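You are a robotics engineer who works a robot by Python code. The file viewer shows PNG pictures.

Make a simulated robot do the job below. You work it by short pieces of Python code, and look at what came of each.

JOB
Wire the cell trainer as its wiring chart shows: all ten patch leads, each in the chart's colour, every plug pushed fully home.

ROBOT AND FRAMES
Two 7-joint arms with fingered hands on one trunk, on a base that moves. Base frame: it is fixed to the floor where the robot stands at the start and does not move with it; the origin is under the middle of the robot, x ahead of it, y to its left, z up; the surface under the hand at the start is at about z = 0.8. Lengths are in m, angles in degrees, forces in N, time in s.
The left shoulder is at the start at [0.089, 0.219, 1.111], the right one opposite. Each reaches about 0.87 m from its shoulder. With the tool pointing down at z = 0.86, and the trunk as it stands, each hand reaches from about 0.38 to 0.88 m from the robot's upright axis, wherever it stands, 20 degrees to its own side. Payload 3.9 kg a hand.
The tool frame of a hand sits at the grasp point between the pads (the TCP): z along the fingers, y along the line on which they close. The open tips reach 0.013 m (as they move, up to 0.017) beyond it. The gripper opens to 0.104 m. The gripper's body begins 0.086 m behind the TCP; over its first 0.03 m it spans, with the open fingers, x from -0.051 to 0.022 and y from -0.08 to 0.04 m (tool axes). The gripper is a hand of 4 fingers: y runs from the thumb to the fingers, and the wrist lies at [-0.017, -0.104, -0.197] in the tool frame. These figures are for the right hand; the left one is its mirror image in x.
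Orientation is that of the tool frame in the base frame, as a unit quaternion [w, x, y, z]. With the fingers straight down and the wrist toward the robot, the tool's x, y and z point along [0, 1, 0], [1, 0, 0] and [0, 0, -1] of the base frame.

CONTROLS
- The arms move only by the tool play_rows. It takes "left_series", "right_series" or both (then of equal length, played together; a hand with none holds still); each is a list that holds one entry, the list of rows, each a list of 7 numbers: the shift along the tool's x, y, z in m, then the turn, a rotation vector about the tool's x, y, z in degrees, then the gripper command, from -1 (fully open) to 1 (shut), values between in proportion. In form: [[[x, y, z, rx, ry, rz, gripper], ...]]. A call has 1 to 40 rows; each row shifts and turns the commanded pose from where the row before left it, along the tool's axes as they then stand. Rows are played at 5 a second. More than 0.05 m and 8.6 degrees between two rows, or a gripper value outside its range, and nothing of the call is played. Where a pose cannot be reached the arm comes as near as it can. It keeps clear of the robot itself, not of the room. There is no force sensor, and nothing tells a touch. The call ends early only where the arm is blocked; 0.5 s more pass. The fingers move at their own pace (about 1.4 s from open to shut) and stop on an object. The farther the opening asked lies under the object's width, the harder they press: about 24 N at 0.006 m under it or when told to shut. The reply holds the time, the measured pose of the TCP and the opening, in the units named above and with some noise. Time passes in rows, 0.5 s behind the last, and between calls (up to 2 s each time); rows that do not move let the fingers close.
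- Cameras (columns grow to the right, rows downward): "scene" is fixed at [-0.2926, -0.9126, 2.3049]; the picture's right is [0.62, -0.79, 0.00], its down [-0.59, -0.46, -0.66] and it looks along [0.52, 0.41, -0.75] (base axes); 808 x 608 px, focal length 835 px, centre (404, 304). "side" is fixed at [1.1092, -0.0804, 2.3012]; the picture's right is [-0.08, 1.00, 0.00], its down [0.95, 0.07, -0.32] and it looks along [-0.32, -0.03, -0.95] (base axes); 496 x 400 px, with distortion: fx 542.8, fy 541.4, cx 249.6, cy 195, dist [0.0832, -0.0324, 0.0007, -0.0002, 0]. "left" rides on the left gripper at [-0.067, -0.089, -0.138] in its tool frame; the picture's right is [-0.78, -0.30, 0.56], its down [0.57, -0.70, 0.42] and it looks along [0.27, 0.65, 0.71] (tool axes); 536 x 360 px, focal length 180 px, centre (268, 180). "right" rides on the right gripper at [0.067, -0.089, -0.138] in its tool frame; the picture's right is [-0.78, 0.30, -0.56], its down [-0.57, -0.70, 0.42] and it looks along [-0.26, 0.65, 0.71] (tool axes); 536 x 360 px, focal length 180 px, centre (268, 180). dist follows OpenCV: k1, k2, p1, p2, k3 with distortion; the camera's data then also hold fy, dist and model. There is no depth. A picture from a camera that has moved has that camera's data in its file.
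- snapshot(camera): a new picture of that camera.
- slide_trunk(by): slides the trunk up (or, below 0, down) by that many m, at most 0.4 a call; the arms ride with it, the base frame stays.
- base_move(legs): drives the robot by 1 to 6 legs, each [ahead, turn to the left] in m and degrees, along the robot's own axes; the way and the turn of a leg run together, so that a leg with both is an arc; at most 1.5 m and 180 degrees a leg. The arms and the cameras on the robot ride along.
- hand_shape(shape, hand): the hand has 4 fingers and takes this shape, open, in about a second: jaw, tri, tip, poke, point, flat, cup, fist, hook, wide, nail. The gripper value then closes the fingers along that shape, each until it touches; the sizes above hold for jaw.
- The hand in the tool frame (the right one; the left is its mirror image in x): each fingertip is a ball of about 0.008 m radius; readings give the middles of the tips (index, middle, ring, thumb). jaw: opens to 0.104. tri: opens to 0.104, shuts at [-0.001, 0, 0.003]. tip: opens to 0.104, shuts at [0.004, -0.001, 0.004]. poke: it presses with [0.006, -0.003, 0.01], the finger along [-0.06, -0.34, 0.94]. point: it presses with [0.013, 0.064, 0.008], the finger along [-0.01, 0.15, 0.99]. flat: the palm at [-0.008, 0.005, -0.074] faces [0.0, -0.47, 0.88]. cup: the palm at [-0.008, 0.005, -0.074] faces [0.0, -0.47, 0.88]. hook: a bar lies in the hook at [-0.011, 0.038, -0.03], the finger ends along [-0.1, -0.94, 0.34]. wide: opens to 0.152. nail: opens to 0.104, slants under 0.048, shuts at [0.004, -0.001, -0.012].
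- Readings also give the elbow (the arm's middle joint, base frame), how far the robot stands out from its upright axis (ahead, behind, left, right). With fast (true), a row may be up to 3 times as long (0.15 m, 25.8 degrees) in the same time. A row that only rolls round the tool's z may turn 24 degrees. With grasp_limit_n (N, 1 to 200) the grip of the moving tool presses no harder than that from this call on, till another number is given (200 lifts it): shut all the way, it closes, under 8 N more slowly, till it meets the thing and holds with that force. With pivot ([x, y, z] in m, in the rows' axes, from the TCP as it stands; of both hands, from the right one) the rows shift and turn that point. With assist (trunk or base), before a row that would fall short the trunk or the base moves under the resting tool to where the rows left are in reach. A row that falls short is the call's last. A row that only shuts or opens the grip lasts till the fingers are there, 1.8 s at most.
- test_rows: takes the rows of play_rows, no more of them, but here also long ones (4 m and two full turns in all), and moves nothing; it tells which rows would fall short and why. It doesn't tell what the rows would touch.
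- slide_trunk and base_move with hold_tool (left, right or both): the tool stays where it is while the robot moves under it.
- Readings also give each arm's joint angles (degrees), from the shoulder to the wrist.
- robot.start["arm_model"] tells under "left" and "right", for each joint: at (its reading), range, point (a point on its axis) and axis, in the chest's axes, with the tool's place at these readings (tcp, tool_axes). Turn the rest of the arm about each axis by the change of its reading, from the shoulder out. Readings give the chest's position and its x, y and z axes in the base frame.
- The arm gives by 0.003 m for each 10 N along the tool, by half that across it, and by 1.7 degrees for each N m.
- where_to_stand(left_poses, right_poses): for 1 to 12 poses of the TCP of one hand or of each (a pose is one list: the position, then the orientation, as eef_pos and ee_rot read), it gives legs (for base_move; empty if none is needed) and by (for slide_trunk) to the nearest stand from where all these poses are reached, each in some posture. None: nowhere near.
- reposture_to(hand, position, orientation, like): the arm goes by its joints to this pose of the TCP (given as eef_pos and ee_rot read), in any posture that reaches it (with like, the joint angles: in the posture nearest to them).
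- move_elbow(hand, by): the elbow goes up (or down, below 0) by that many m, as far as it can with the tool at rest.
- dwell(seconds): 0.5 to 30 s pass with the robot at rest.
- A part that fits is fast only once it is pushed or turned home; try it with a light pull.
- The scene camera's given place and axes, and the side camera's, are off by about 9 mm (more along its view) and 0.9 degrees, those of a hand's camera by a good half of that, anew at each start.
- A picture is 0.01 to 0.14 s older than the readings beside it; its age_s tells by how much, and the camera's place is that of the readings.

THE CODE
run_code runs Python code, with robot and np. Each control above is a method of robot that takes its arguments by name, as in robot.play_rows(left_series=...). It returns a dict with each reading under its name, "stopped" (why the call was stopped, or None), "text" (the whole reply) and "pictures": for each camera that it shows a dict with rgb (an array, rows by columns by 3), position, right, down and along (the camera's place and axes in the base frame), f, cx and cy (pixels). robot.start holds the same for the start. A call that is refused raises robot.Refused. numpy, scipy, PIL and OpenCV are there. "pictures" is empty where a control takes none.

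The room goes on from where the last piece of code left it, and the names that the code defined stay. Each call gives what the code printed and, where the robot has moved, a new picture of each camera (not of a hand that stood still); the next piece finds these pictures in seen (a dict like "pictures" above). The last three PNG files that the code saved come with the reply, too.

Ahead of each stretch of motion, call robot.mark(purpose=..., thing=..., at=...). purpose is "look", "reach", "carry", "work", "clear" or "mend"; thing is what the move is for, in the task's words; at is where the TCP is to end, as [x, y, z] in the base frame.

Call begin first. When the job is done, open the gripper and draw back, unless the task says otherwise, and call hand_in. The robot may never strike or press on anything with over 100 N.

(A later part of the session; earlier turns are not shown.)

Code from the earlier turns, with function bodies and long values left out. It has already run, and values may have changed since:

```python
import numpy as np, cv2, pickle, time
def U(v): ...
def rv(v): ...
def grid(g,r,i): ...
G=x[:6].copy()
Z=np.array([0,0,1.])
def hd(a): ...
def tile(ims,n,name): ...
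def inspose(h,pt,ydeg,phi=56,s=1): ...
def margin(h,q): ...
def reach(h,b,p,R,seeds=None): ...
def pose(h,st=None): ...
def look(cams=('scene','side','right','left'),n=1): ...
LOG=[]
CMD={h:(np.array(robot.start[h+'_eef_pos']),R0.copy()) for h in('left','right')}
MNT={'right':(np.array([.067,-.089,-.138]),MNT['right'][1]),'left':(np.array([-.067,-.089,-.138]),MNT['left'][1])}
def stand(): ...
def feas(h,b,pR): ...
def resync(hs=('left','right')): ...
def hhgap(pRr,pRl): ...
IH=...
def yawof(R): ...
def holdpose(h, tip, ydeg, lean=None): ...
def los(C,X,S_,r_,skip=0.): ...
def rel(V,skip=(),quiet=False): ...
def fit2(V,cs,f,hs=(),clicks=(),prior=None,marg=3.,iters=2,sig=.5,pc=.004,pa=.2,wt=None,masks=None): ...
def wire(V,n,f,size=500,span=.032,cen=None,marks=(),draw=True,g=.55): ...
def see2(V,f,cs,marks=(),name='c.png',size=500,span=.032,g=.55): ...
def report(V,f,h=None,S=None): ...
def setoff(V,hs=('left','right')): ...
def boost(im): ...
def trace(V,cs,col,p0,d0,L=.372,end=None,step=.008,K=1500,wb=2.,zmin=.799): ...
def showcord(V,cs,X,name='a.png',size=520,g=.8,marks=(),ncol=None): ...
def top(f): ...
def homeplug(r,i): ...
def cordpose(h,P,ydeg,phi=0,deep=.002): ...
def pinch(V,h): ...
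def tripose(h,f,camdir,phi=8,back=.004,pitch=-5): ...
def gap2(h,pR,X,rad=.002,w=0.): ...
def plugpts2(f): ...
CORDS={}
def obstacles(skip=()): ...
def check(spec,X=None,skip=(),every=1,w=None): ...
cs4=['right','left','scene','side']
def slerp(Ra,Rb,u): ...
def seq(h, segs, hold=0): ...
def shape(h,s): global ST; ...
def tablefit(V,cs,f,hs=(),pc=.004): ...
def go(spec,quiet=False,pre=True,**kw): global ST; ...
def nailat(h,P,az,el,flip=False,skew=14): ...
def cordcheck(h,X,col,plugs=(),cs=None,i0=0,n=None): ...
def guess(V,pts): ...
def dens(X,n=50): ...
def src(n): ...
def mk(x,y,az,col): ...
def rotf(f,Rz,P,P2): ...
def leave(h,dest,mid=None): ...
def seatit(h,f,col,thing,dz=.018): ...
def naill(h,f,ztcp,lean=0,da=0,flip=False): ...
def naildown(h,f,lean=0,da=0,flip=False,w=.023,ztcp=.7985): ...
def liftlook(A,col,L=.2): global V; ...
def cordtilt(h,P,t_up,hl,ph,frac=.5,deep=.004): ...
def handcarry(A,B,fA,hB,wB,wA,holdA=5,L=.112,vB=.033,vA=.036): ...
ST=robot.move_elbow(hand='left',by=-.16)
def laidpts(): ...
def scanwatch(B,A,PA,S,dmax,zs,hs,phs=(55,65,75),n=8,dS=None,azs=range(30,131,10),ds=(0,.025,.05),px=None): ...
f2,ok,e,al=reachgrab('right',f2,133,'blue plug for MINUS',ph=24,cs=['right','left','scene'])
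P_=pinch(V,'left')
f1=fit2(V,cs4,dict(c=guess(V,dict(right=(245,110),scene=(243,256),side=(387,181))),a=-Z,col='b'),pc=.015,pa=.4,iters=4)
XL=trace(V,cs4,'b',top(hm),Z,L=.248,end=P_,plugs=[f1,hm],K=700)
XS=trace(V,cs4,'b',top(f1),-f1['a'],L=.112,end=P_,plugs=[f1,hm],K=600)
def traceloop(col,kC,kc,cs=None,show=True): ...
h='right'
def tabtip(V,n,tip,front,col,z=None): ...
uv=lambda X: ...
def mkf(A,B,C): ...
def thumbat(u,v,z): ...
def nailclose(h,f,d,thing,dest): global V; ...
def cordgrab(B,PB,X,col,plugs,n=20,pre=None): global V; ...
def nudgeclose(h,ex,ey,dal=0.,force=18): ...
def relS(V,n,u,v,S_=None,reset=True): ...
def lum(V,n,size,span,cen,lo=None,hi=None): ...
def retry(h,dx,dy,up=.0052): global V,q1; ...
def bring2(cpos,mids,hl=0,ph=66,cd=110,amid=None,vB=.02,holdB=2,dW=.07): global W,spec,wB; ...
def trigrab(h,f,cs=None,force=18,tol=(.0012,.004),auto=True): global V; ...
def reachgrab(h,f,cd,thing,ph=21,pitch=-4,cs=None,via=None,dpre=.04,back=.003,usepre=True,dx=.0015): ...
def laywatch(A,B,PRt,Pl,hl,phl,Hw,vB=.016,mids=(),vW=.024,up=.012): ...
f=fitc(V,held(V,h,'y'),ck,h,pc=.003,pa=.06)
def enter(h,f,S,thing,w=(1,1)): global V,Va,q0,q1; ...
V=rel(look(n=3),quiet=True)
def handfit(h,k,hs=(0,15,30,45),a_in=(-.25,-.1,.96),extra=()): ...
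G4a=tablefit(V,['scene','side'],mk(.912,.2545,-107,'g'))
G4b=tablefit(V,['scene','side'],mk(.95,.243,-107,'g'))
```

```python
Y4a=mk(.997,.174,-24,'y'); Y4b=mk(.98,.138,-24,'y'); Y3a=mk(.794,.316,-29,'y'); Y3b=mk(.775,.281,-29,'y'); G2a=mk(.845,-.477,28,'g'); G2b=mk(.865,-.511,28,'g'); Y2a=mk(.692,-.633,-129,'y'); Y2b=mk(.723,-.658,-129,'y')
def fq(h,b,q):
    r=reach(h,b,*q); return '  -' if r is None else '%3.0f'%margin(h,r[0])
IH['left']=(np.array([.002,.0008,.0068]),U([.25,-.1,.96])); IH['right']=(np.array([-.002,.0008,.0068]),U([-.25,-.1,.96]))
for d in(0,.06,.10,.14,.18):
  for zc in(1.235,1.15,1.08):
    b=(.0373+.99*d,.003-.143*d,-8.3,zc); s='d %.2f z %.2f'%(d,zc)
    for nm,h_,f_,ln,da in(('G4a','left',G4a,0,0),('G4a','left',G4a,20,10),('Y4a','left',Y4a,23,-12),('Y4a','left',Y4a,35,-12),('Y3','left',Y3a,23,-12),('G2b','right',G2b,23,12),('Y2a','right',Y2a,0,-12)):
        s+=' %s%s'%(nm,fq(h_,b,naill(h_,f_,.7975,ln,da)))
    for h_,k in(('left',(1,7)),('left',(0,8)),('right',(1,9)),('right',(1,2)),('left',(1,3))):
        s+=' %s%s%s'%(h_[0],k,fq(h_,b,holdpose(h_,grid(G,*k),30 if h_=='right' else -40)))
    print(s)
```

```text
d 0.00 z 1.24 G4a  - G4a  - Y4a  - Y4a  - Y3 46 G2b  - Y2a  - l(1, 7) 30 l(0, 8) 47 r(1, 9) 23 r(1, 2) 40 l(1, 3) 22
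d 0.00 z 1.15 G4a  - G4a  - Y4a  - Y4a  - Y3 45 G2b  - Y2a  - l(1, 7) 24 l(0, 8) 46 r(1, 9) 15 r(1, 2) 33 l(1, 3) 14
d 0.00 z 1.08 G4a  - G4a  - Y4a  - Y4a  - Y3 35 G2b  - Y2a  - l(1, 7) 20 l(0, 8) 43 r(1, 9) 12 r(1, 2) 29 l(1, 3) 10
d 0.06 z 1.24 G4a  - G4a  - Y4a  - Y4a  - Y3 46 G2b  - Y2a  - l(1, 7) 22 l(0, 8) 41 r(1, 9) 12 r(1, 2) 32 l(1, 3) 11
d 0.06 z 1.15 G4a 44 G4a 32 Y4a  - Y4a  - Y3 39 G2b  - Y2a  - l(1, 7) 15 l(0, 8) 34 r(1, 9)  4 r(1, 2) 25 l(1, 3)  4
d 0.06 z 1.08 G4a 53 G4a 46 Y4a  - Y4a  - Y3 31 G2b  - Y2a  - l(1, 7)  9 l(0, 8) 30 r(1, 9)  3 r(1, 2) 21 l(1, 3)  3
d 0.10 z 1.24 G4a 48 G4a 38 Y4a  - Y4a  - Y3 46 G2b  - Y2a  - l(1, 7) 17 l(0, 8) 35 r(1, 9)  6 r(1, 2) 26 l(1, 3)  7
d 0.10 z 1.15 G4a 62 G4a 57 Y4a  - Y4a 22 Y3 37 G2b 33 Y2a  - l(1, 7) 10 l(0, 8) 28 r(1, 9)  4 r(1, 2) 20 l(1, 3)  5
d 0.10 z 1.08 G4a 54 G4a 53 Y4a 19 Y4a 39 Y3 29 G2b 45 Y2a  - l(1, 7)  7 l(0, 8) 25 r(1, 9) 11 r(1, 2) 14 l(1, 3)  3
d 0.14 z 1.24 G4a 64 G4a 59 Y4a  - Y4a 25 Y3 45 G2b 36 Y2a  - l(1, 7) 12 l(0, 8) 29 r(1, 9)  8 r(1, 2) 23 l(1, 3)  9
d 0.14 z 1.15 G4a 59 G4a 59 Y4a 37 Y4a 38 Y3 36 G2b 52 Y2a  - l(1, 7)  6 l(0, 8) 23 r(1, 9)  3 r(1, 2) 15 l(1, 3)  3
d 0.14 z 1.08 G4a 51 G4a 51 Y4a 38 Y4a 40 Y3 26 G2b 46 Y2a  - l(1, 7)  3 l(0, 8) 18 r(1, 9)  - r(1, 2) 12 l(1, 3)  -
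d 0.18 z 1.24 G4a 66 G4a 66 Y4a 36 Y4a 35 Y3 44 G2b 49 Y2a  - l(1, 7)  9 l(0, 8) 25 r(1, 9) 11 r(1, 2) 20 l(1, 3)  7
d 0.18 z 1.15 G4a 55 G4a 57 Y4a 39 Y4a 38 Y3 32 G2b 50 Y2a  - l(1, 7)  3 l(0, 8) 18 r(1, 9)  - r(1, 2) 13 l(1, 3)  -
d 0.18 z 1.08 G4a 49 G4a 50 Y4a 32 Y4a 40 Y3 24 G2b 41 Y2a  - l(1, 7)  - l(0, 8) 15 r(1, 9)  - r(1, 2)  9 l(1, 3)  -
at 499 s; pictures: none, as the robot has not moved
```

```python
HA,HB='left','right'
def Bp(P,hl,ph): return cordpose(HB,np.array(P,float),hl,ph,deep=.004)
def hang(col,g2,g1,L=.112):
    global V,P_,f1,f2,XL,XS
    V=rel(look(n=1),quiet=True); V=rel(look(n=2),quiet=True); setoff(V); P_=pinch(V,HB)
    f2=fit2(V,[c for c in cs4 if c in g2],dict(c=guess(V,g2),a=-Z,col=col),pc=.015,pa=.4,iters=4); report(V,f2)
    f1=fit2(V,[c for c in cs4 if c in g1],dict(c=guess(V,g1),a=-Z,col=col),pc=.015,pa=.4,iters=4); report(V,f1); print('pinch',P_)
    XL=trace(V,cs4,col,top(f2),-f2['a'],L=.36-L,end=P_,plugs=[f1,f2],K=700); XS=trace(V,cs4,col,top(f1),-f1['a'],L=L,end=P_,plugs=[f1,f2],K=600)
    print(XL[::4].round(3).tolist()); showcord(V,cs4,np.r_[[f2['tip']],XL,XS[::-1],[f1['tip']]],size=380,marks=[f1['c'],f2['c']])
def hang2(col,k1,guess_c,L=.112,a=-Z,cs=None):
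    global V,P_,f1,XL,XS
    V=rel(look(n=1),quiet=True); V=rel(look(n=2),quiet=True); setoff(V); P_=pinch(V,HB); hm=homeplug(*k1)
    c=guess(V,guess_c) if isinstance(guess_c,dict) else np.array(guess_c)
    f1=fit2(V,cs or ([n for n in cs4 if n in guess_c] if isinstance(guess_c,dict) else cs4),dict(c=c,a=a,col=col),pc=.015,pa=.4,iters=5); report(V,f1); print('pinch',P_)
    XL=trace(V,cs4,col,top(hm),Z,L=.36-L,end=P_,plugs=[f1,hm],K=700); XS=trace(V,cs4,col,top(f1),-f1['a'],L=L,end=P_,plugs=[f1,hm],K=600)
    print(XL[::4].round(3).tolist()); print(XS[::3].round(3).tolist()); showcord(V,cs4,np.r_[XL,XS[::-1],[f1['tip']]],size=380,marks=[f1['c']])
def scangrasp(f2,XO,XL,cds,ph=21,dys=(0,)):
    for dy in dys:
        Rz=rv([0,0,dy]); g2=rotf(f2,Rz,P_,P_); Xo=P_+(XO-P_)@Rz.T; Xl=P_+(XL-P_)@Rz.T
        for cd in cds:
            q=tripose(HA,g2,hd(cd),phi=ph,back=.003,pitch=-4); g=min(gap2(HA,(q[0]-hd(cd)*d+Z*d*.1,q[1]),Xo,.005,w=.03)[0] for d in(0,.02,.04))
            C=q[0]+q[1]@MNT[HA][0]; l=los(C,g2['c'],Xo,np.full(len(Xo),.006))[0]*1e3; hh=hhgap(*((q,CMD[HB]) if HA=='right' else (CMD[HB],q)))[0]
            print(dy,cd,'other leg %3.0f own cord %3.0f los %3.0f laid %3.0f hands %3.0f'%(g,gap2(HA,q,Xl[3:],.002,.03)[0],l,min(gap2(HA,(q[0]-hd(cd)*d+Z*d*.1,q[1]),laidpts(),.003,.03)[0] for d in(0,.02,.04)),hh*1e3),feas(HA,stand(),q) is not None)
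def drive(d,turn=0):
    global ST
    ST=robot.base_move(legs=[[d,turn]]); resync(); print('base',ST['stopped'],ST['robot x, y, heading'],ST['chest position'],ST['clock'])
fw=hd(-8.3)*.10; b1=(.0373+fw[0],.003+fw[1],-8.3,1.234)
PN=naill('left',G4a,.7975,10,6); print(yawof(PN[1]),fq('left',b1,PN))
for P,az,el in(([.915,.275,.90],-90,30),([.90,.31,1.04],-70,58),([.87,.33,1.24],-60,88),([.68,.32,1.27],-98,92)): print(P,fq('left',b1,nailat('left',P,az,el)))
for P in([.68,.32,1.14],[.66,.30,1.14],[.66,.27,1.14]): print(P,[fq('right',b1,cordpose('right',np.array(P),hh,86,deep=.004)) for hh in(2,-10,-20)],[fq('right',b1,cordpose('right',np.array(P)+[0,0,.025],hh,48,deep=.004)) for hh in(2,-10,-20)])
Wn=(PN[0]+[0,0,.075]-fw,PN[1]); Wr_=cordpose('right',np.array([.58,.02,1.11]),2,78)
pl_,Rl=CMD['left']
spec={'right':dict(wps=leave('right',Wr_,mid=(np.array([.625,-.005,1.04]),slerp(CMD['right'][1],Wr_[1],.55))),v=.035,w=8),
      'left':dict(wps=[(pl_+[.02,.03,.015],slerp(Rl,Wn[1],.2)),(np.array([.77,.25,.96]),slerp(Rl,Wn[1],.75)),Wn],v=.035,w=8)}
check(spec,every=2)
```

```text
2.7497900612144126  44
[0.915, 0.275, 0.9]  54
[0.9, 0.31, 1.04]  56
[0.87, 0.33, 1.24]  48
[0.68, 0.32, 1.27]  30
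[0.68, 0.32, 1.14] [' 12', '  3', '  3'] [' 10', '  7', '  5']
[0.66, 0.3, 1.14] [' 13', '  4', '  3'] [' 13', '  8', '  6']
[0.66, 0.27, 1.14] [' 15', '  5', '  4'] [' 16', ' 12', '  7']
 0 hh  117 | r [0.648 0.048 0.879] floor 13.3 chart 108 plugs 5.7 laid (2.4, (40, 224)) | l [0.692 0.182 0.996] floor 128.2 chart 162 plugs 108.2 laid (23.2, (0, 166))
 2 hh  155 | r [0.654 0.033 0.898] floor 32.1 chart 110 plugs 11.3 laid (12.7, (9, 233)) | l [0.71  0.208 1.008] floor 149.7 chart 170 plugs 133.4 laid (38.6, (1, 116))
 4 hh  188 | r [0.662 0.017 0.933] floor 65.3 chart 114 plugs 45.2 laid (25.3, (9, 226)) | l [0.731 0.226 1.   ] floor 154.4 chart 165 plugs 143.0 laid (49.1, (2, 117))
 6 hh  222 | r [0.648 0.001 0.993] floor 123.9 chart 150 plugs 100.3 laid (45.3, (9, 222)) | l [0.753 0.24  0.979] floor 147.1 chart 155 plugs 147.5 laid (61.2, (2, 117))
 8 hh  226 | r [ 0.618 -0.004  1.054] floor 181.6 chart 202 plugs 155.8 laid (87.4, (18, 221)) | l [0.776 0.253 0.952] floor 137.9 chart 149 plugs 154.5 laid (79.4, (4, 117))
10 hh  218 | r [0.593 0.007 1.096] floor 211.1 chart 242 plugs 190.0 laid (116.0, (18, 219)) | l [0.8   0.265 0.903] floor 89.8 chart 148 plugs 159.1 laid (93.5, (46, 117))
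12 hh  228 | r [0.58  0.018 1.111] floor 220.7 chart 260 plugs 187.5 laid (127.1, (18, 219)) | l [0.813 0.271 0.872] floor 59.7 chart 152 plugs 162.2 laid (73.7, (46, 116))
13 rows: every row is in reach
at 499 s; pictures: scene, side
```

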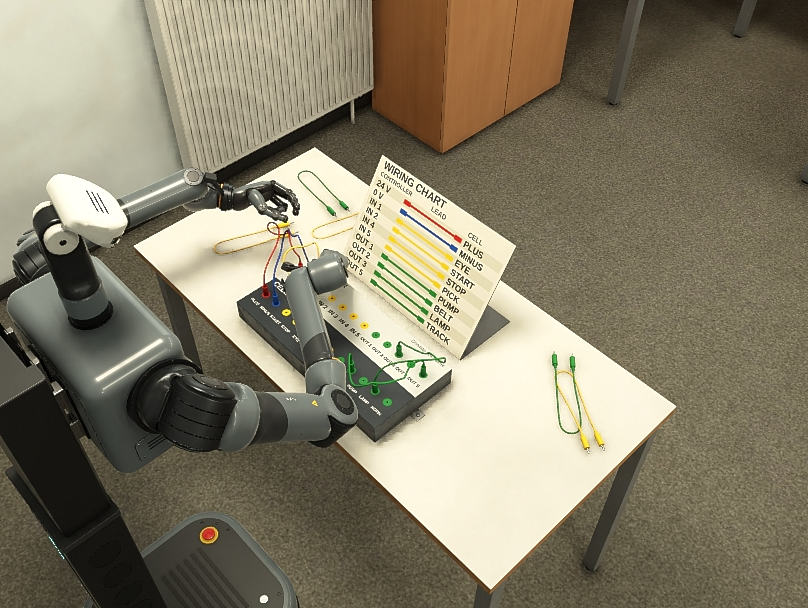

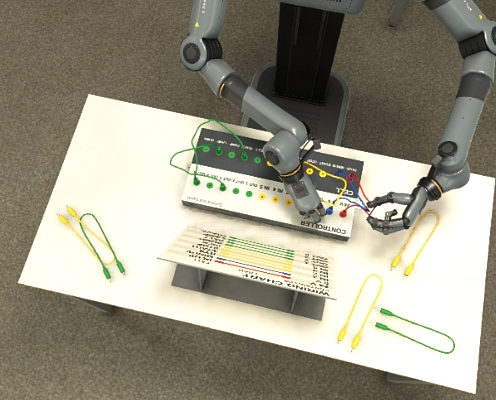

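```python
Wr_=cordpose('right',np.array([.585,.03,1.12]),10,78)
spec['right']=dict(wps=leave('right',Wr_,mid=(np.array([.625,-.005,1.04]),slerp(CMD['right'][1],Wr_[1],.55))),v=.035,w=8)
robot.mark(purpose='reach',thing='green patch lead (OUT 2 to BELT), first plug',at=[float(x) for x in PN[0]])
go(spec); drive(.10); shape('left','nail')
V=rel(look(n=3),quiet=True); setoff(V)
fA=tablefit(V,['left'],G4a,hs=['left']); print(fA['c'],fA['az'],fA['rms']); see2(V,fA,['left','side'],span=.04,g=.8,size=300)
```

```text
13 rows, clock 502.1
  right [0.5862 0.0294 1.1224] err [1.  1.1 1. ] w 0.0243 q [28, 25, -30, 115, 65, -43, 62]
  left [0.8148 0.273  0.8741] err [2.  2.  2.3] w 0.0222 q [46, 52, -49, 63, 60, -45, 34]
base None [0.1309, -0.0119, -8.3] [0.1303, -0.0116, 1.2325] 503.8
left no sockets
[0.9077 0.2528 0.8058] -107.42116170829063 0.12586080228948185
at 506 s; pictures: scene, right, left, side, c.png
```

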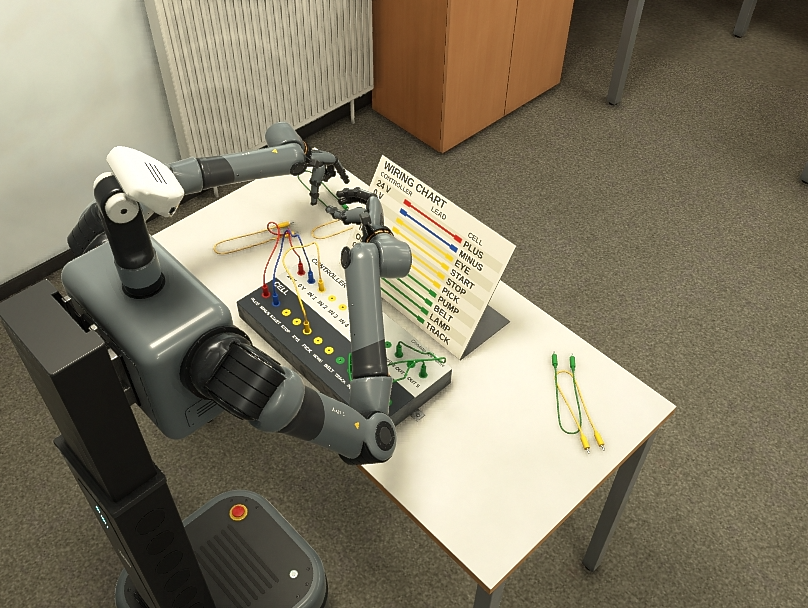

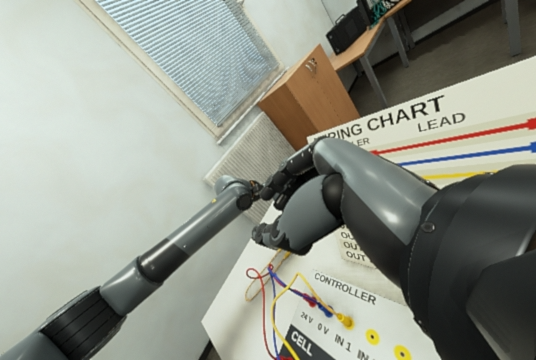

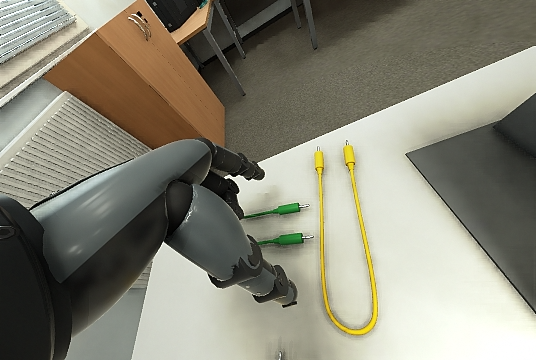

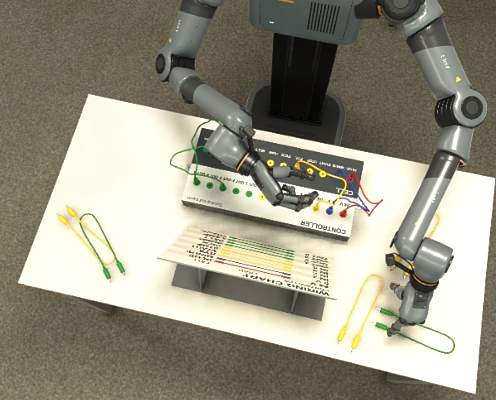

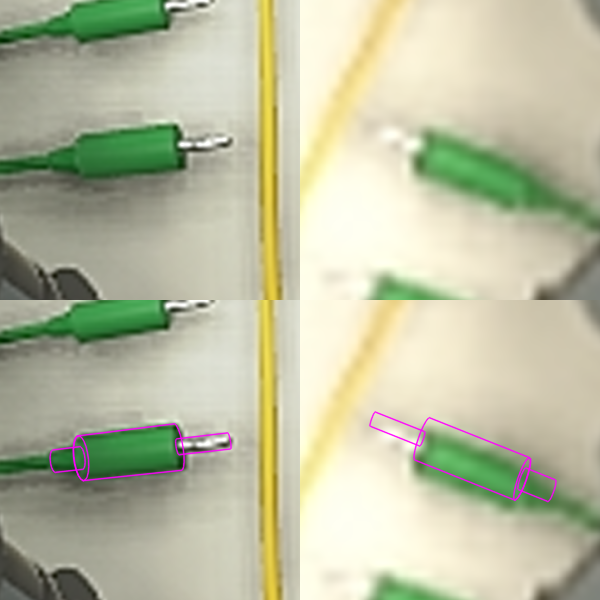

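```python
fA=dict(fA,c=np.r_[fA['c'][:2]+[.0012,0],.8042])
fA,d=naildown('left',fA,10,6,ztcp=.7982)
ok=nailclose('left',fA,d,'green patch lead (OUT 2 to BELT)',[.70,.29,1.27])
```

```text
chart 98.3
left no sockets
plug - tips: along, across, z [ 1.3 -2.7 -8.5] tcp z 0.8025
lag [2.1 0.4 2.6] [[-9.6, 19.1, -12.0], [-0.6, -23.1, -13.5]]
closed 0.0054 [[-8.4, 7.6, -10.9], [-1.5, -15.1, -13.0]]
left no sockets
span mm 24.1
at 514 s; pictures: scene, left, side, a.png
```

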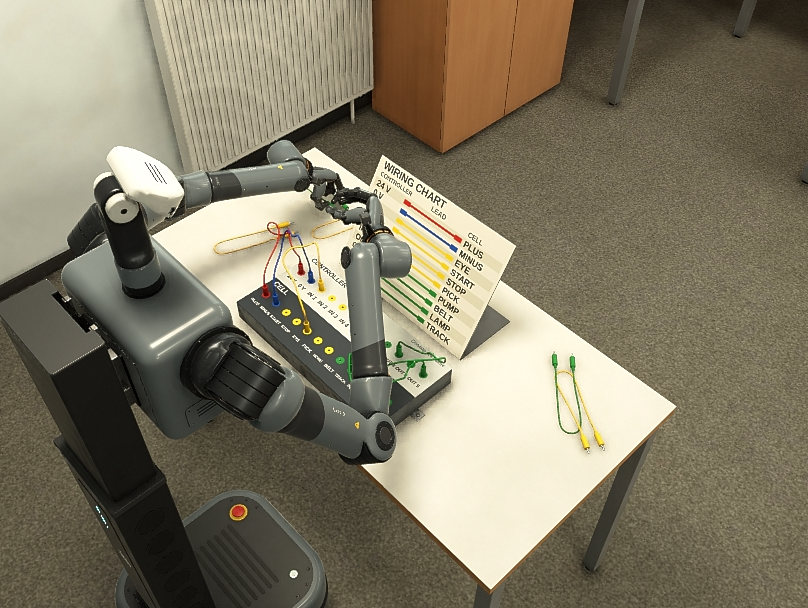

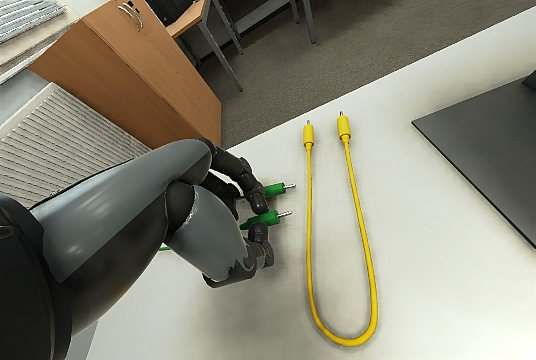

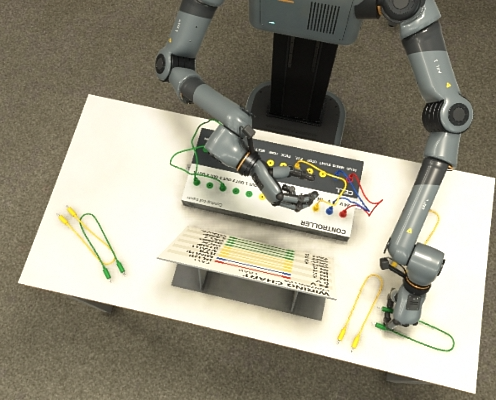

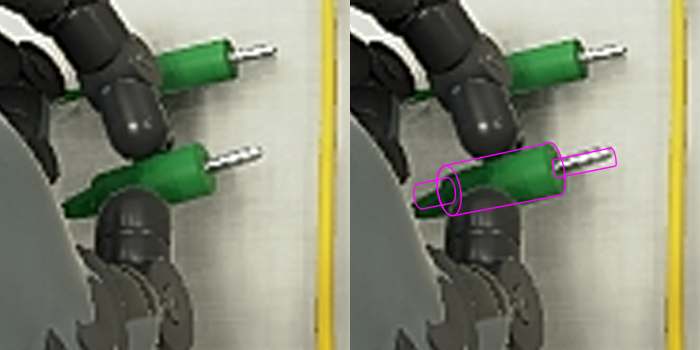

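```python
wr=[nailat('left',[.915,.278,.90],-96,30),nailat('left',[.905,.32,1.05],-82,60),nailat('left',[.865,.335,1.245],-76,87),nailat('left',[.70,.29,1.275],-90,92)+(.024,)]
Wl=cordpose('right',np.array([.70,.215,1.145]),10,82)
TL=seq('left',[dict(wps=wr,v=.03,w=6.8,ramp=3)]); TR=seq('right',[dict(wps=[Wl],v=.025,ramp=3)],hold=max(len(TL)-11,0))
spec={'right':dict(T=TR),'left':dict(T=TL)}
check(spec,every=4)
go(spec); V=look(n=1); V=look(n=1)
fA,X=liftlook('left','g',.36)
```

```text
0 hh  245 | r [0.679 0.015 1.122] floor 230.8 chart 172 plugs 194.7 laid (135.9, (18, 219)) | l [0.91  0.258 0.827] floor 15.5 chart 108 plugs 186.6 laid (129.6, (45, 117))
 4 hh  285 | r [0.679 0.015 1.122] floor 230.8 chart 172 plugs 194.7 laid (135.9, (18, 219)) | l [0.915 0.282 0.904] floor 88.0 chart 176 plugs 260.2 laid (202.0, (45, 117))
 8 hh  339 | r [0.679 0.015 1.122] floor 230.8 chart 172 plugs 194.7 laid (135.9, (18, 219)) | l [0.908 0.313 1.023] floor 198.8 chart 208 plugs 311.1 laid (243.5, (4, 117))
12 hh  332 | r [0.679 0.015 1.122] floor 230.8 chart 172 plugs 194.7 laid (135.9, (18, 219)) | l [0.892 0.324 1.161] floor 323.2 chart 246 plugs 389.4 laid (302.4, (2, 117))
16 hh  305 | r [0.683 0.052 1.126] floor 233.7 chart 175 plugs 201.9 laid (127.5, (30, 220)) | l [0.859 0.327 1.245] floor 396.7 chart 291 plugs 430.6 laid (335.5, (29, 117))
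20 hh  181 | r [0.694 0.151 1.139] floor 239.5 chart 183 plugs 216.4 laid (124.9, (29, 174)) | l [0.776 0.306 1.266] floor 413.6 chart 315 plugs 405.1 laid (305.3, (31, 117))
24 hh  101 | r [0.7   0.213 1.146] floor 243.1 chart 188 plugs 211.0 laid (124.4, (44, 219)) | l [0.7   0.282 1.271] floor 400.1 chart 338 plugs 378.9 laid (275.3, (31, 117))
25 rows: every row is in reach
25 rows, clock 519.4
  right [0.7042 0.2113 1.1455] err [ 4.  -1.9 -0.8] w 0.0243 q [47, 4, -48, 92, 39, -28, 88]
  left [0.7022 0.2802 1.2694] err [ 1.8 -1.6 -1.2] w 0.005 q [-14, 75, 37, 106, 139, -53, 52]
right no sockets
right no sockets
c [0.7    0.2875 1.2719] lean(deg x,y) [ 2.  -2.3] sd [0.22 0.44 0.15] rms 0.25
   in hand c [-3.  -3.4 -6.3] a [-0.976 -0.206  0.068] tips along [  2.6 -17.6  -0.4] dist [12.2 47.8 13.7]
[[0.699, 0.288, 1.25], [0.7, 0.289, 1.226], [0.7, 0.288, 1.202], [0.698, 0.292, 1.179], [0.696, 0.291, 1.155], [0.691, 0.291, 1.131], [0.683, 0.291, 1.109], [0.676, 0.291, 1.086], [0.677, 0.291, 1.062], [0.688, 0.296, 1.042], [0.703, 0.299, 1.023], [0.713, 0.301, 1.001], [0.72, 0.303, 0.979], [0.725, 0.305, 0.955], [0.729, 0.309, 0.932], [0.733, 0.312, 0.908]]
at 521 s; pictures: scene, right, left, side, a.png
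```

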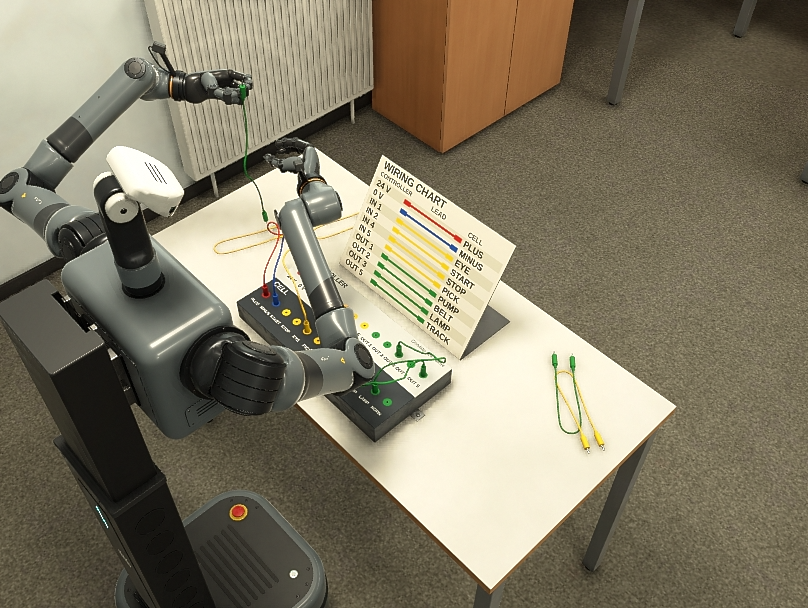

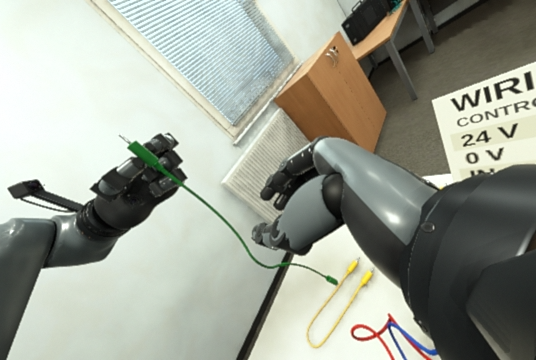

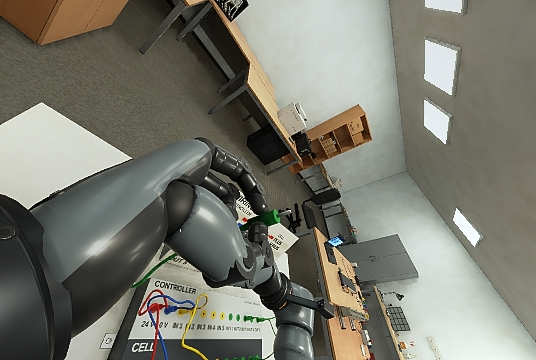

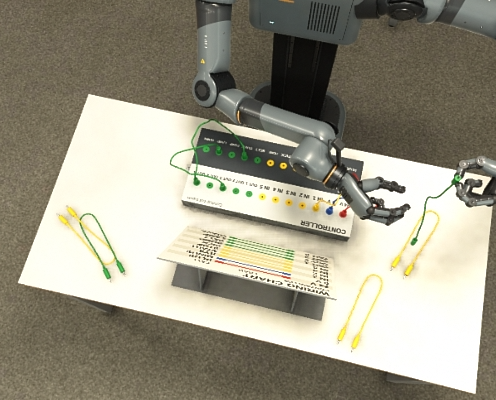

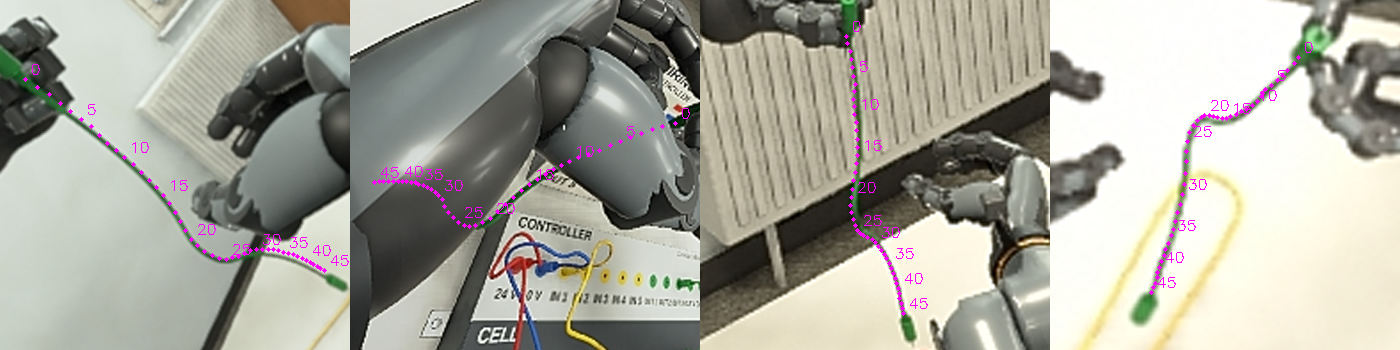

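```python
print(V['left'].get('dt'))
i=14; t_=U(X[i-2]-X[i+2]); PB=cordtilt('right',X[i],t_,10,86,.55); print(X[i],(PB[1].T@t_).round(2),hhgap(PB,CMD['left']),fq('right',stand(),PB))
robot.mark(purpose='reach',thing='green lead: its cord',at=[float(x) for x in PB[0]])
pre=(PB[0]-PB[1][:,2]*.03,PB[1])
cordgrab('right',PB,X,'g',[fA],n=19,pre=pre); print(ST['right_joint angles'])
```

```text
[ 0.0005  0.0002 -0.0002]
[0.6933 0.2906 1.1392] [ 0.99  0.09 -0.09] (0.068, (1, 13))  18
right no sockets
cord in tool [-1.  -3.  -4.4]
closed [[7.5, 5.2, 4.5], [-10.4, 3.4, 4.8], [0.1, -9.0, 4.0]]
[52.0, -6.0, -53.5, 78.5, 28.0, -23.3, 105.6]
at 525 s; pictures: scene, right, side, a.png
```

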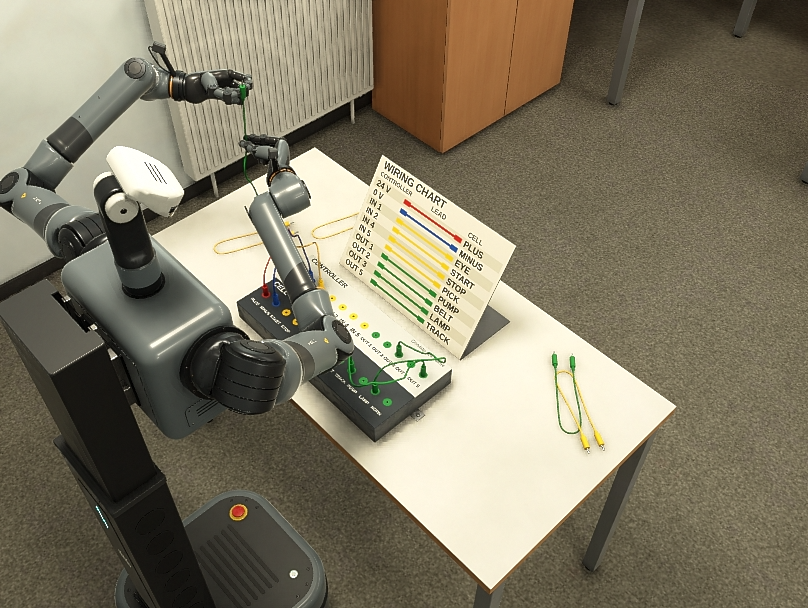

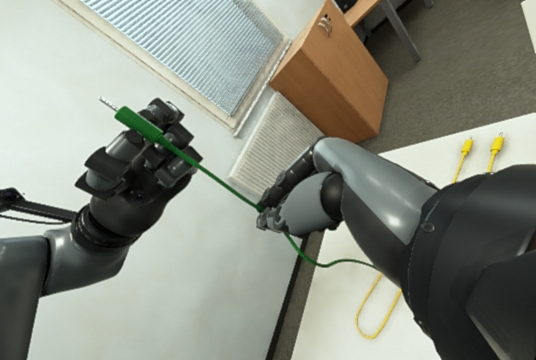

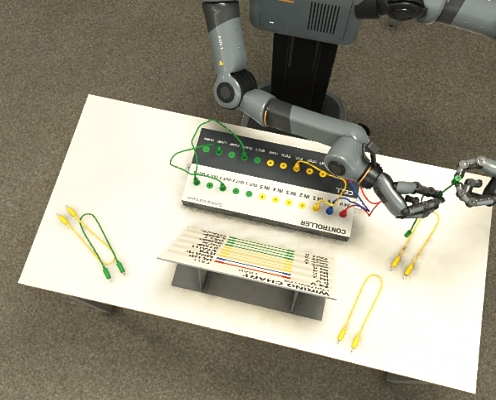

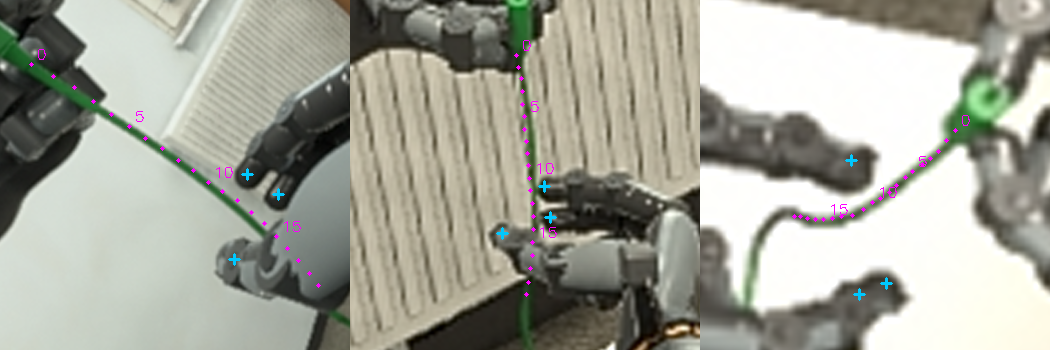

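```python
V,Y,c=cordcheck('right',X,'g',[fA],n=19)
Pc=pinch(V,'right'); tile([boost(wire(V,n,None,500,.03,cen=Pc,g=.55,draw=False)) for n in('right','scene','side')],3,'a.png')
for L in LOG:
    for hh in('left','right'):
        if L.get(hh+'_shape')=='tri' and L[hh+'_width']<.0005 and L[hh+'_eef_pos'][2]>1.1: print(hh,L['clock'],np.round(np.array(L[hh+'_fingertips'])[[0,1,3]]*1e3,1).tolist())
```

```text
right no sockets
cord in tool [-0.8 -3.6  3.3]
left 179.4 [[-6.1, 4.5, 4.2], [11.4, 3.1, 4.4], [0.8, -4.6, 2.8]]
left 196.1 [[-6.1, 4.5, 4.2], [11.4, 3.1, 4.4], [0.8, -4.6, 2.8]]
left 197.6 [[-6.1, 4.5, 4.2], [11.4, 3.1, 4.4], [0.8, -4.6, 2.8]]
left 278.0 [[-6.9, 2.8, 4.5], [10.7, 4.3, 4.8], [1.2, -6.1, 4.3]]
left 289.0 [[-6.9, 2.8, 4.5], [10.7, 4.3, 4.8], [1.2, -6.1, 4.3]]
left 290.7 [[-6.9, 2.8, 4.5], [10.7, 4.3, 4.8], [1.2, -6.1, 4.3]]
left 292.2 [[-6.9, 2.8, 4.5], [10.7, 4.3, 4.8], [1.2, -6.1, 4.3]]
left 368.6 [[-7.2, 2.2, 4.2], [10.7, 0.8, 4.4], [2.5, -8.2, 3.2]]
left 377.3 [[-7.2, 2.2, 4.2], [10.7, 0.8, 4.4], [2.5, -8.2, 3.2]]
left 379.0 [[-7.2, 2.2, 4.2], [10.7, 0.8, 4.4], [2.5, -8.2, 3.2]]
left 380.2 [[-7.2, 2.2, 4.2], [10.7, 0.8, 4.4], [2.5, -8.2, 3.2]]
left 381.1 [[-7.2, 2.2, 4.2], [10.7, 0.8, 4.4], [2.5, -8.2, 3.2]]
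left 382.6 [[-7.2, 2.2, 4.2], [10.7, 0.8, 4.4], [2.5, -8.2, 3.2]]
left 450.6 [[-7.2, 5.3, 5.6], [11.0, 3.7, 4.6], [0.0, -11.2, 5.1]]
left 460.3 [[-7.1, 7.3, 5.4], [11.1, 3.1, 2.9], [-0.3, -7.8, 4.0]]
left 466.6 [[-7.1, 7.3, 5.4], [11.1, 3.1, 2.9], [-0.3, -7.8, 4.0]]
left 467.3 [[-7.1, 7.3, 5.4], [11.1, 3.1, 2.9], [-0.3, -7.8, 4.0]]
left 469.2 [[-7.1, 7.3, 5.4], [11.1, 3.1, 2.9], [-0.3, -7.8, 4.0]]
right 524.8 [[7.5, 5.2, 4.5], [-10.4, 3.4, 4.8], [0.1, -9.0, 4.0]]
at 526 s; pictures: a.png
```

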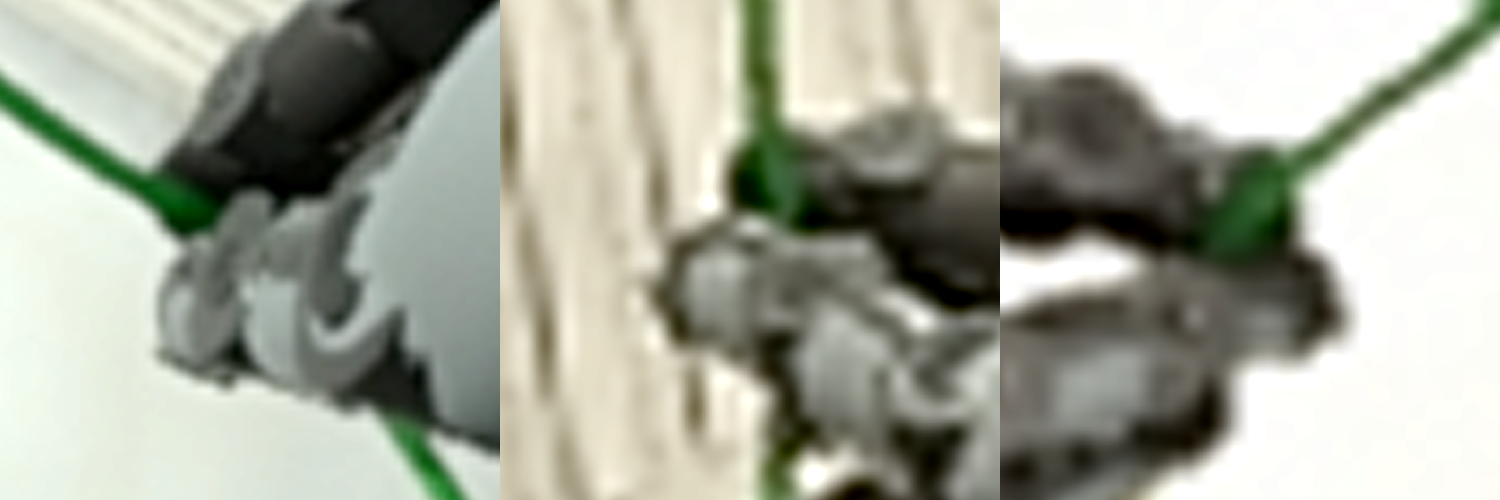

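```python
robot.mark(purpose='carry',thing='green patch lead (OUT 2 to BELT)',at=[.51,-.105,1.195])
p0=pose('left')[0]; drive(-.095); fA=dict(fA,c=fA['c']+pose('left')[0]-p0)
V=rel(look(n=1),quiet=True); setoff(V); key=(1,7); S=grid(G,*key); print(S,pinch(V,'right'),fA['c'])
wB=[Bp(p,hh,ph) for p,hh,ph in(([.59,.27,1.30],8,50),([.555,.06,1.31],5,55),([.52,-.06,1.265],5,57),([.505,-.112,1.195],5,58))]
wA=[inspose('left',np.array([.585,.35,1.26]),-22,60,-1),inspose('left',np.array([.58,.19,1.15]),-40,38,-1),inspose('left',np.array([.575,-.005,1.025]),-50,24,-1)]
spec=handcarry('left','right',fA,10,wB,wA); check(spec,every=3)
```

```text
base None [0.0316, 0.006, -8.2] [0.0339, 0.004, 1.2323] 527.4
right no sockets
[ 0.5175 -0.1207  0.8531] [0.5955 0.3105 1.139 ] [0.6011 0.3035 1.2728]
span [129, 125, 124, 125, 126]
 0 hh   63 | r [0.594 0.307 1.146] floor 249.9 chart 306 plugs 214.5 laid (139.3, (34, 117)) | l [0.6   0.305 1.27 ] floor 402.2 chart 416 plugs 381.9 laid (280.0, (31, 117))
 3 hh   68 | r [0.593 0.31  1.16 ] floor 300.8 chart 327 plugs 278.7 laid (178.0, (31, 117)) | l [0.59  0.358 1.269] floor 381.0 chart 450 plugs 402.4 laid (300.5, (31, 118))
 6 hh   83 | r [0.593 0.311 1.164] floor 308.8 chart 334 plugs 286.7 laid (185.9, (31, 117)) | l [0.586 0.382 1.27 ] floor 377.5 chart 463 plugs 415.8 laid (314.3, (31, 118))
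 9 hh  120 | r [0.593 0.311 1.173] floor 322.9 chart 345 plugs 300.9 laid (200.0, (31, 117)) | l [0.578 0.426 1.274] floor 381.3 chart 498 plugs 446.1 laid (345.8, (31, 118))
12 hh  103 | r [0.592 0.299 1.253] floor 395.6 chart 380 plugs 369.8 laid (274.0, (31, 117)) | l [0.578 0.426 1.274] floor 381.3 chart 498 plugs 446.1 laid (345.8, (31, 118))
15 hh  145 | r [0.588 0.253 1.303] floor 435.9 chart 396 plugs 405.6 laid (319.2, (31, 117)) | l [0.58  0.424 1.274] floor 391.7 chart 495 plugs 448.1 laid (346.9, (31, 118))
18 hh  216 | r [0.572 0.151 1.309] floor 437.3 chart 392 plugs 400.8 laid (307.6, (31, 218)) | l [0.584 0.395 1.27 ] floor 432.8 chart 473 plugs 436.2 laid (335.0, (18, 118))
21 hh  274 | r [0.551 0.043 1.309] floor 435.6 chart 397 plugs 400.4 laid (318.1, (18, 218)) | l [0.586 0.347 1.261] floor 426.6 chart 437 plugs 405.3 laid (305.9, (18, 117))
24 hh  285 | r [ 0.523 -0.05   1.272] floor 397.0 chart 388 plugs 365.3 laid (316.7, (18, 219)) | l [0.583 0.26  1.203] floor 344.1 chart 364 plugs 317.7 laid (226.2, (18, 117))
27 hh  246 | r [ 0.507 -0.103  1.212] floor 336.1 chart 364 plugs 299.6 laid (262.3, (31, 61)) | l [0.58  0.163 1.135] floor 265.9 chart 300 plugs 232.6 laid (150.9, (18, 174))
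30 hh  181 | r [ 0.505 -0.111  1.196] floor 319.9 chart 357 plugs 283.0 laid (244.0, (31, 61)) | l [0.578 0.072 1.077] floor 208.3 chart 259 plugs 175.5 laid (88.8, (18, 218))
33 hh  143 | r [ 0.505 -0.111  1.196] floor 319.9 chart 357 plugs 283.0 laid (244.0, (31, 61)) | l [0.576 0.001 1.032] floor 164.3 chart 231 plugs 134.2 laid (78.3, (0, 200))
34 hh  141 | r [ 0.505 -0.111  1.196] floor 319.9 chart 357 plugs 283.0 laid (244.0, (31, 61)) | l [ 0.575 -0.004  1.029] floor 161.2 chart 229 plugs 130.3 laid (76.7, (0, 200))
35 rows: every row is in reach
at 528 s; pictures: scene, right, left, side
```

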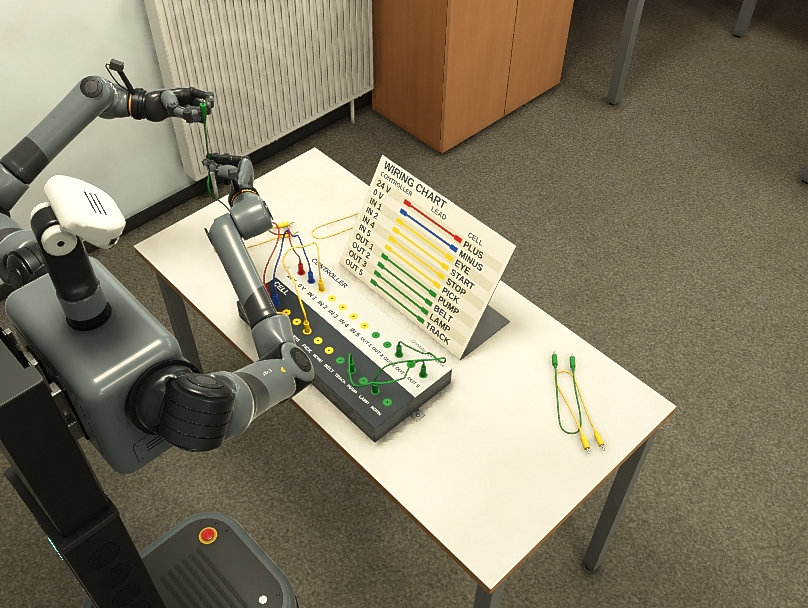

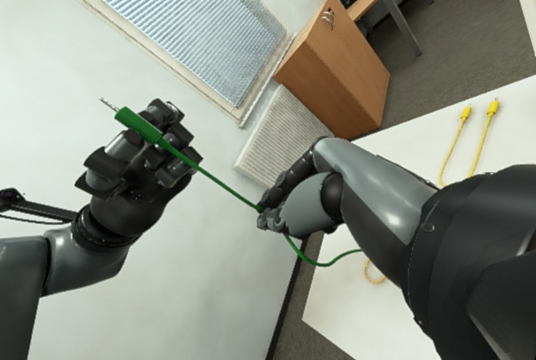

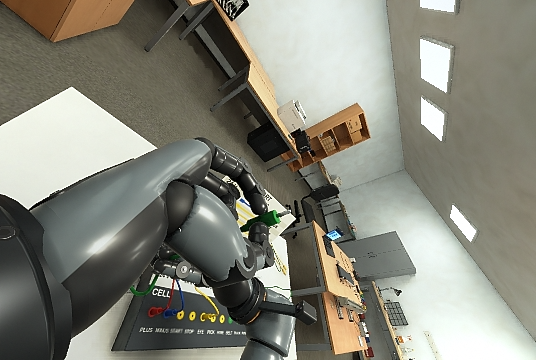

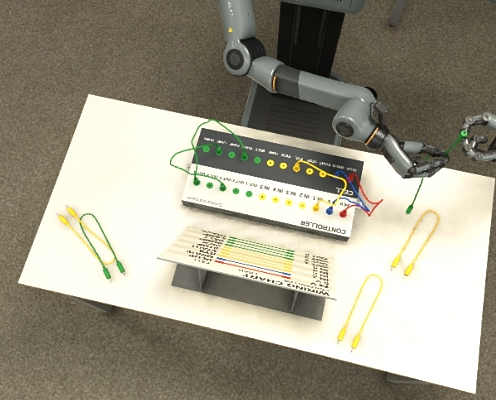

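```python
wB=[Bp(p,hh,ph) for p,hh,ph in(([.59,.27,1.30],8,50),([.56,.06,1.31],5,55),([.532,-.06,1.265],5,57),([.52,-.11,1.195],5,58))]
spec=handcarry('left','right',fA,10,wB,wA)
go(spec); shape('left','tri'); print(ST['chest position'])
V=rel(look(n=1),quiet=True)
```

```text
span [129, 125, 124, 125, 126]
35 rows, clock 538.3
  right [ 0.5228 -0.111   1.1945] err [ 2.8 -1.5 -1.3] w 0.0002 q [28, 59, -14, 135, 79, -54, 72]
  left [ 0.5768 -0.0051  1.0265] err [ 1.4 -0.7 -2.6] w 0.03 q [37, 54, -32, 116, 81, -64, 20]
[0.0348, 0.003, 1.234]
at 539 s; pictures: scene, right, left, side
```

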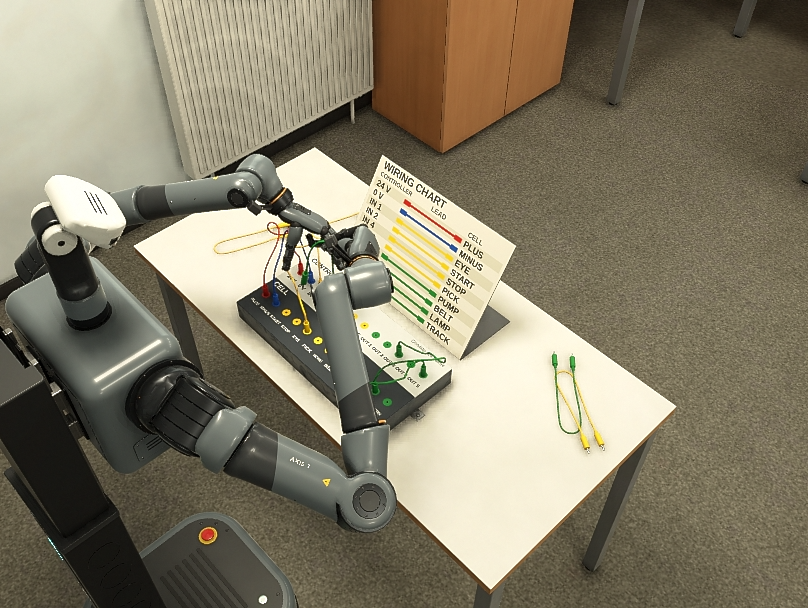

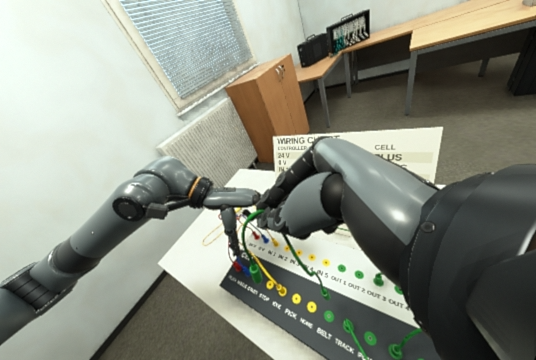

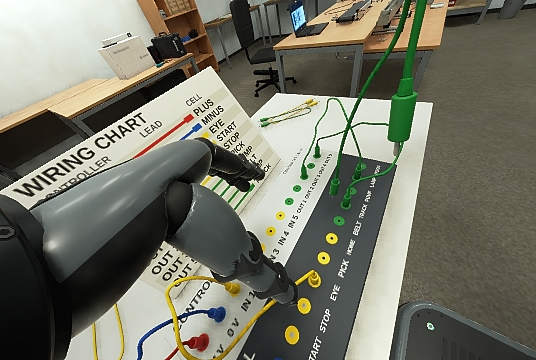

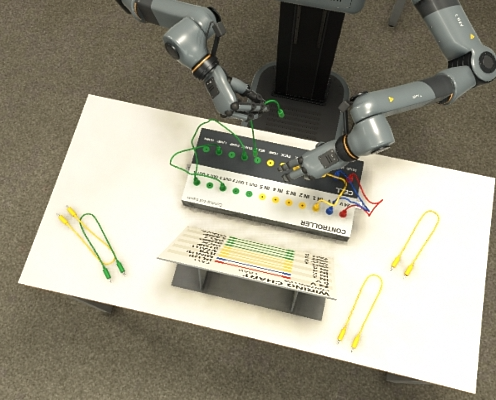

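```python
hang('g',dict(left=(334,187),right=(326,293),side=(256,156)),dict(left=(402,118),right=(255,273),scene=(305,277),side=(281,114)))
XO=np.r_[plugpts2(f1),XS]; h0=yawof(CMD[HB][1]); print(S,h0)
scangrasp(f2,XO,XL,(-122,-137,-152,-167))
IH['left']=(np.array([.002,.0008,.0068]),U([.25,-.1,.96])); PRt=holdpose('left',S+[0,0,.006],-45)
dS=(np.r_[XS[:8],plugpts2(f1)]-P_)@rv([0,0,-h0]).T
res=scanwatch(HB,HA,PRt,S,.215,(1.0,1.025,1.05,1.075),range(-20,41,10),dS=dS,azs=range(50,141,10))
```

```text
[ 0.5347 -0.1262  0.9394] [[-1.62, 0.69], [-0.13, 0.24], [-1.39, -2.59]]
c [ 0.5324 -0.1259  0.9431] lean(deg x,y) [ 1.4 -0.6] sd [0.43 0.64 0.7 ] rms 0.21
[ 0.491  -0.0651  1.1002] [[-0.56, -0.24], [0.05, 0.2], [-1.35, 0.54], [-0.16, -0.9]]
c [ 0.4915 -0.0652  1.1007] lean(deg x,y) [-8.8 10.2] sd [0.14 0.43 0.17] rms 0.21
pinch [ 0.5239 -0.108   1.1926]
[[0.532, -0.126, 0.965], [0.531, -0.128, 0.996], [0.53, -0.131, 1.028], [0.524, -0.131, 1.06], [0.514, -0.136, 1.09], [0.503, -0.145, 1.118], [0.5, -0.137, 1.148], [0.518, -0.121, 1.169]]
[ 0.5175 -0.1207  0.8531] 3.057161908049189
0 -122 other leg  -2 own cord  10 los  45 laid  44 hands  76 True
0 -137 other leg   7 own cord   9 los  28 laid  43 hands  81 True
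0 -152 other leg  14 own cord   8 los  15 laid  38 hands  79 True
0 -167 other leg  17 own cord   6 los  19 laid  34 hands  79 True
[0.455, -0.293, 1.0] -40 75 gap 0.157 az -136 daz 73 el 41 los 0.015 0.006 0.048 px [234.0, 317.0] short 104.6 25 laid 71.1
[0.491, -0.272, 1.0] -40 75 gap 0.122 az -134 daz 75 el 45 los 0.013 0.005 0.052 px [248.0, 332.0] short 69.1 11 laid 37.6
[0.465, -0.265, 1.0] -40 75 gap 0.129 az -139 daz 70 el 44 los 0.015 0.01 0.039 px [248.0, 312.0] short 75.3 18 laid 56.3
[0.455, -0.293, 1.0] -40 65 gap 0.157 az -137 daz 72 el 45 los 0.014 0.008 0.051 px [212.0, 308.0] short 104.6 25 laid 72.6
[0.517, -0.304, 1.0] -10 75 gap 0.152 az -112 daz 97 el 40 los 0.013 0.003 0.033 px [238.0, 295.0] short 104.3 10 laid 17.7
[0.465, -0.265, 1.0] -30 75 gap 0.132 az -134 daz 75 el 42 los 0.014 0.004 0.025 px [251.0, 294.0] short 81.1 11 laid 55.7
[0.486, -0.302, 1.0] -10 75 gap 0.157 az -118 daz 91 el 39 los 0.014 0.003 0.018 px [244.0, 277.0] short 114.5 16 laid 41.5
[0.496, -0.24, 1.0] -30 75 gap 0.095 az -133 daz 76 el 47 los 0.012 0.005 0.024 px [264.0, 306.0] short 42.7 15 laid 28.3
at 539 s; pictures: a.png
```

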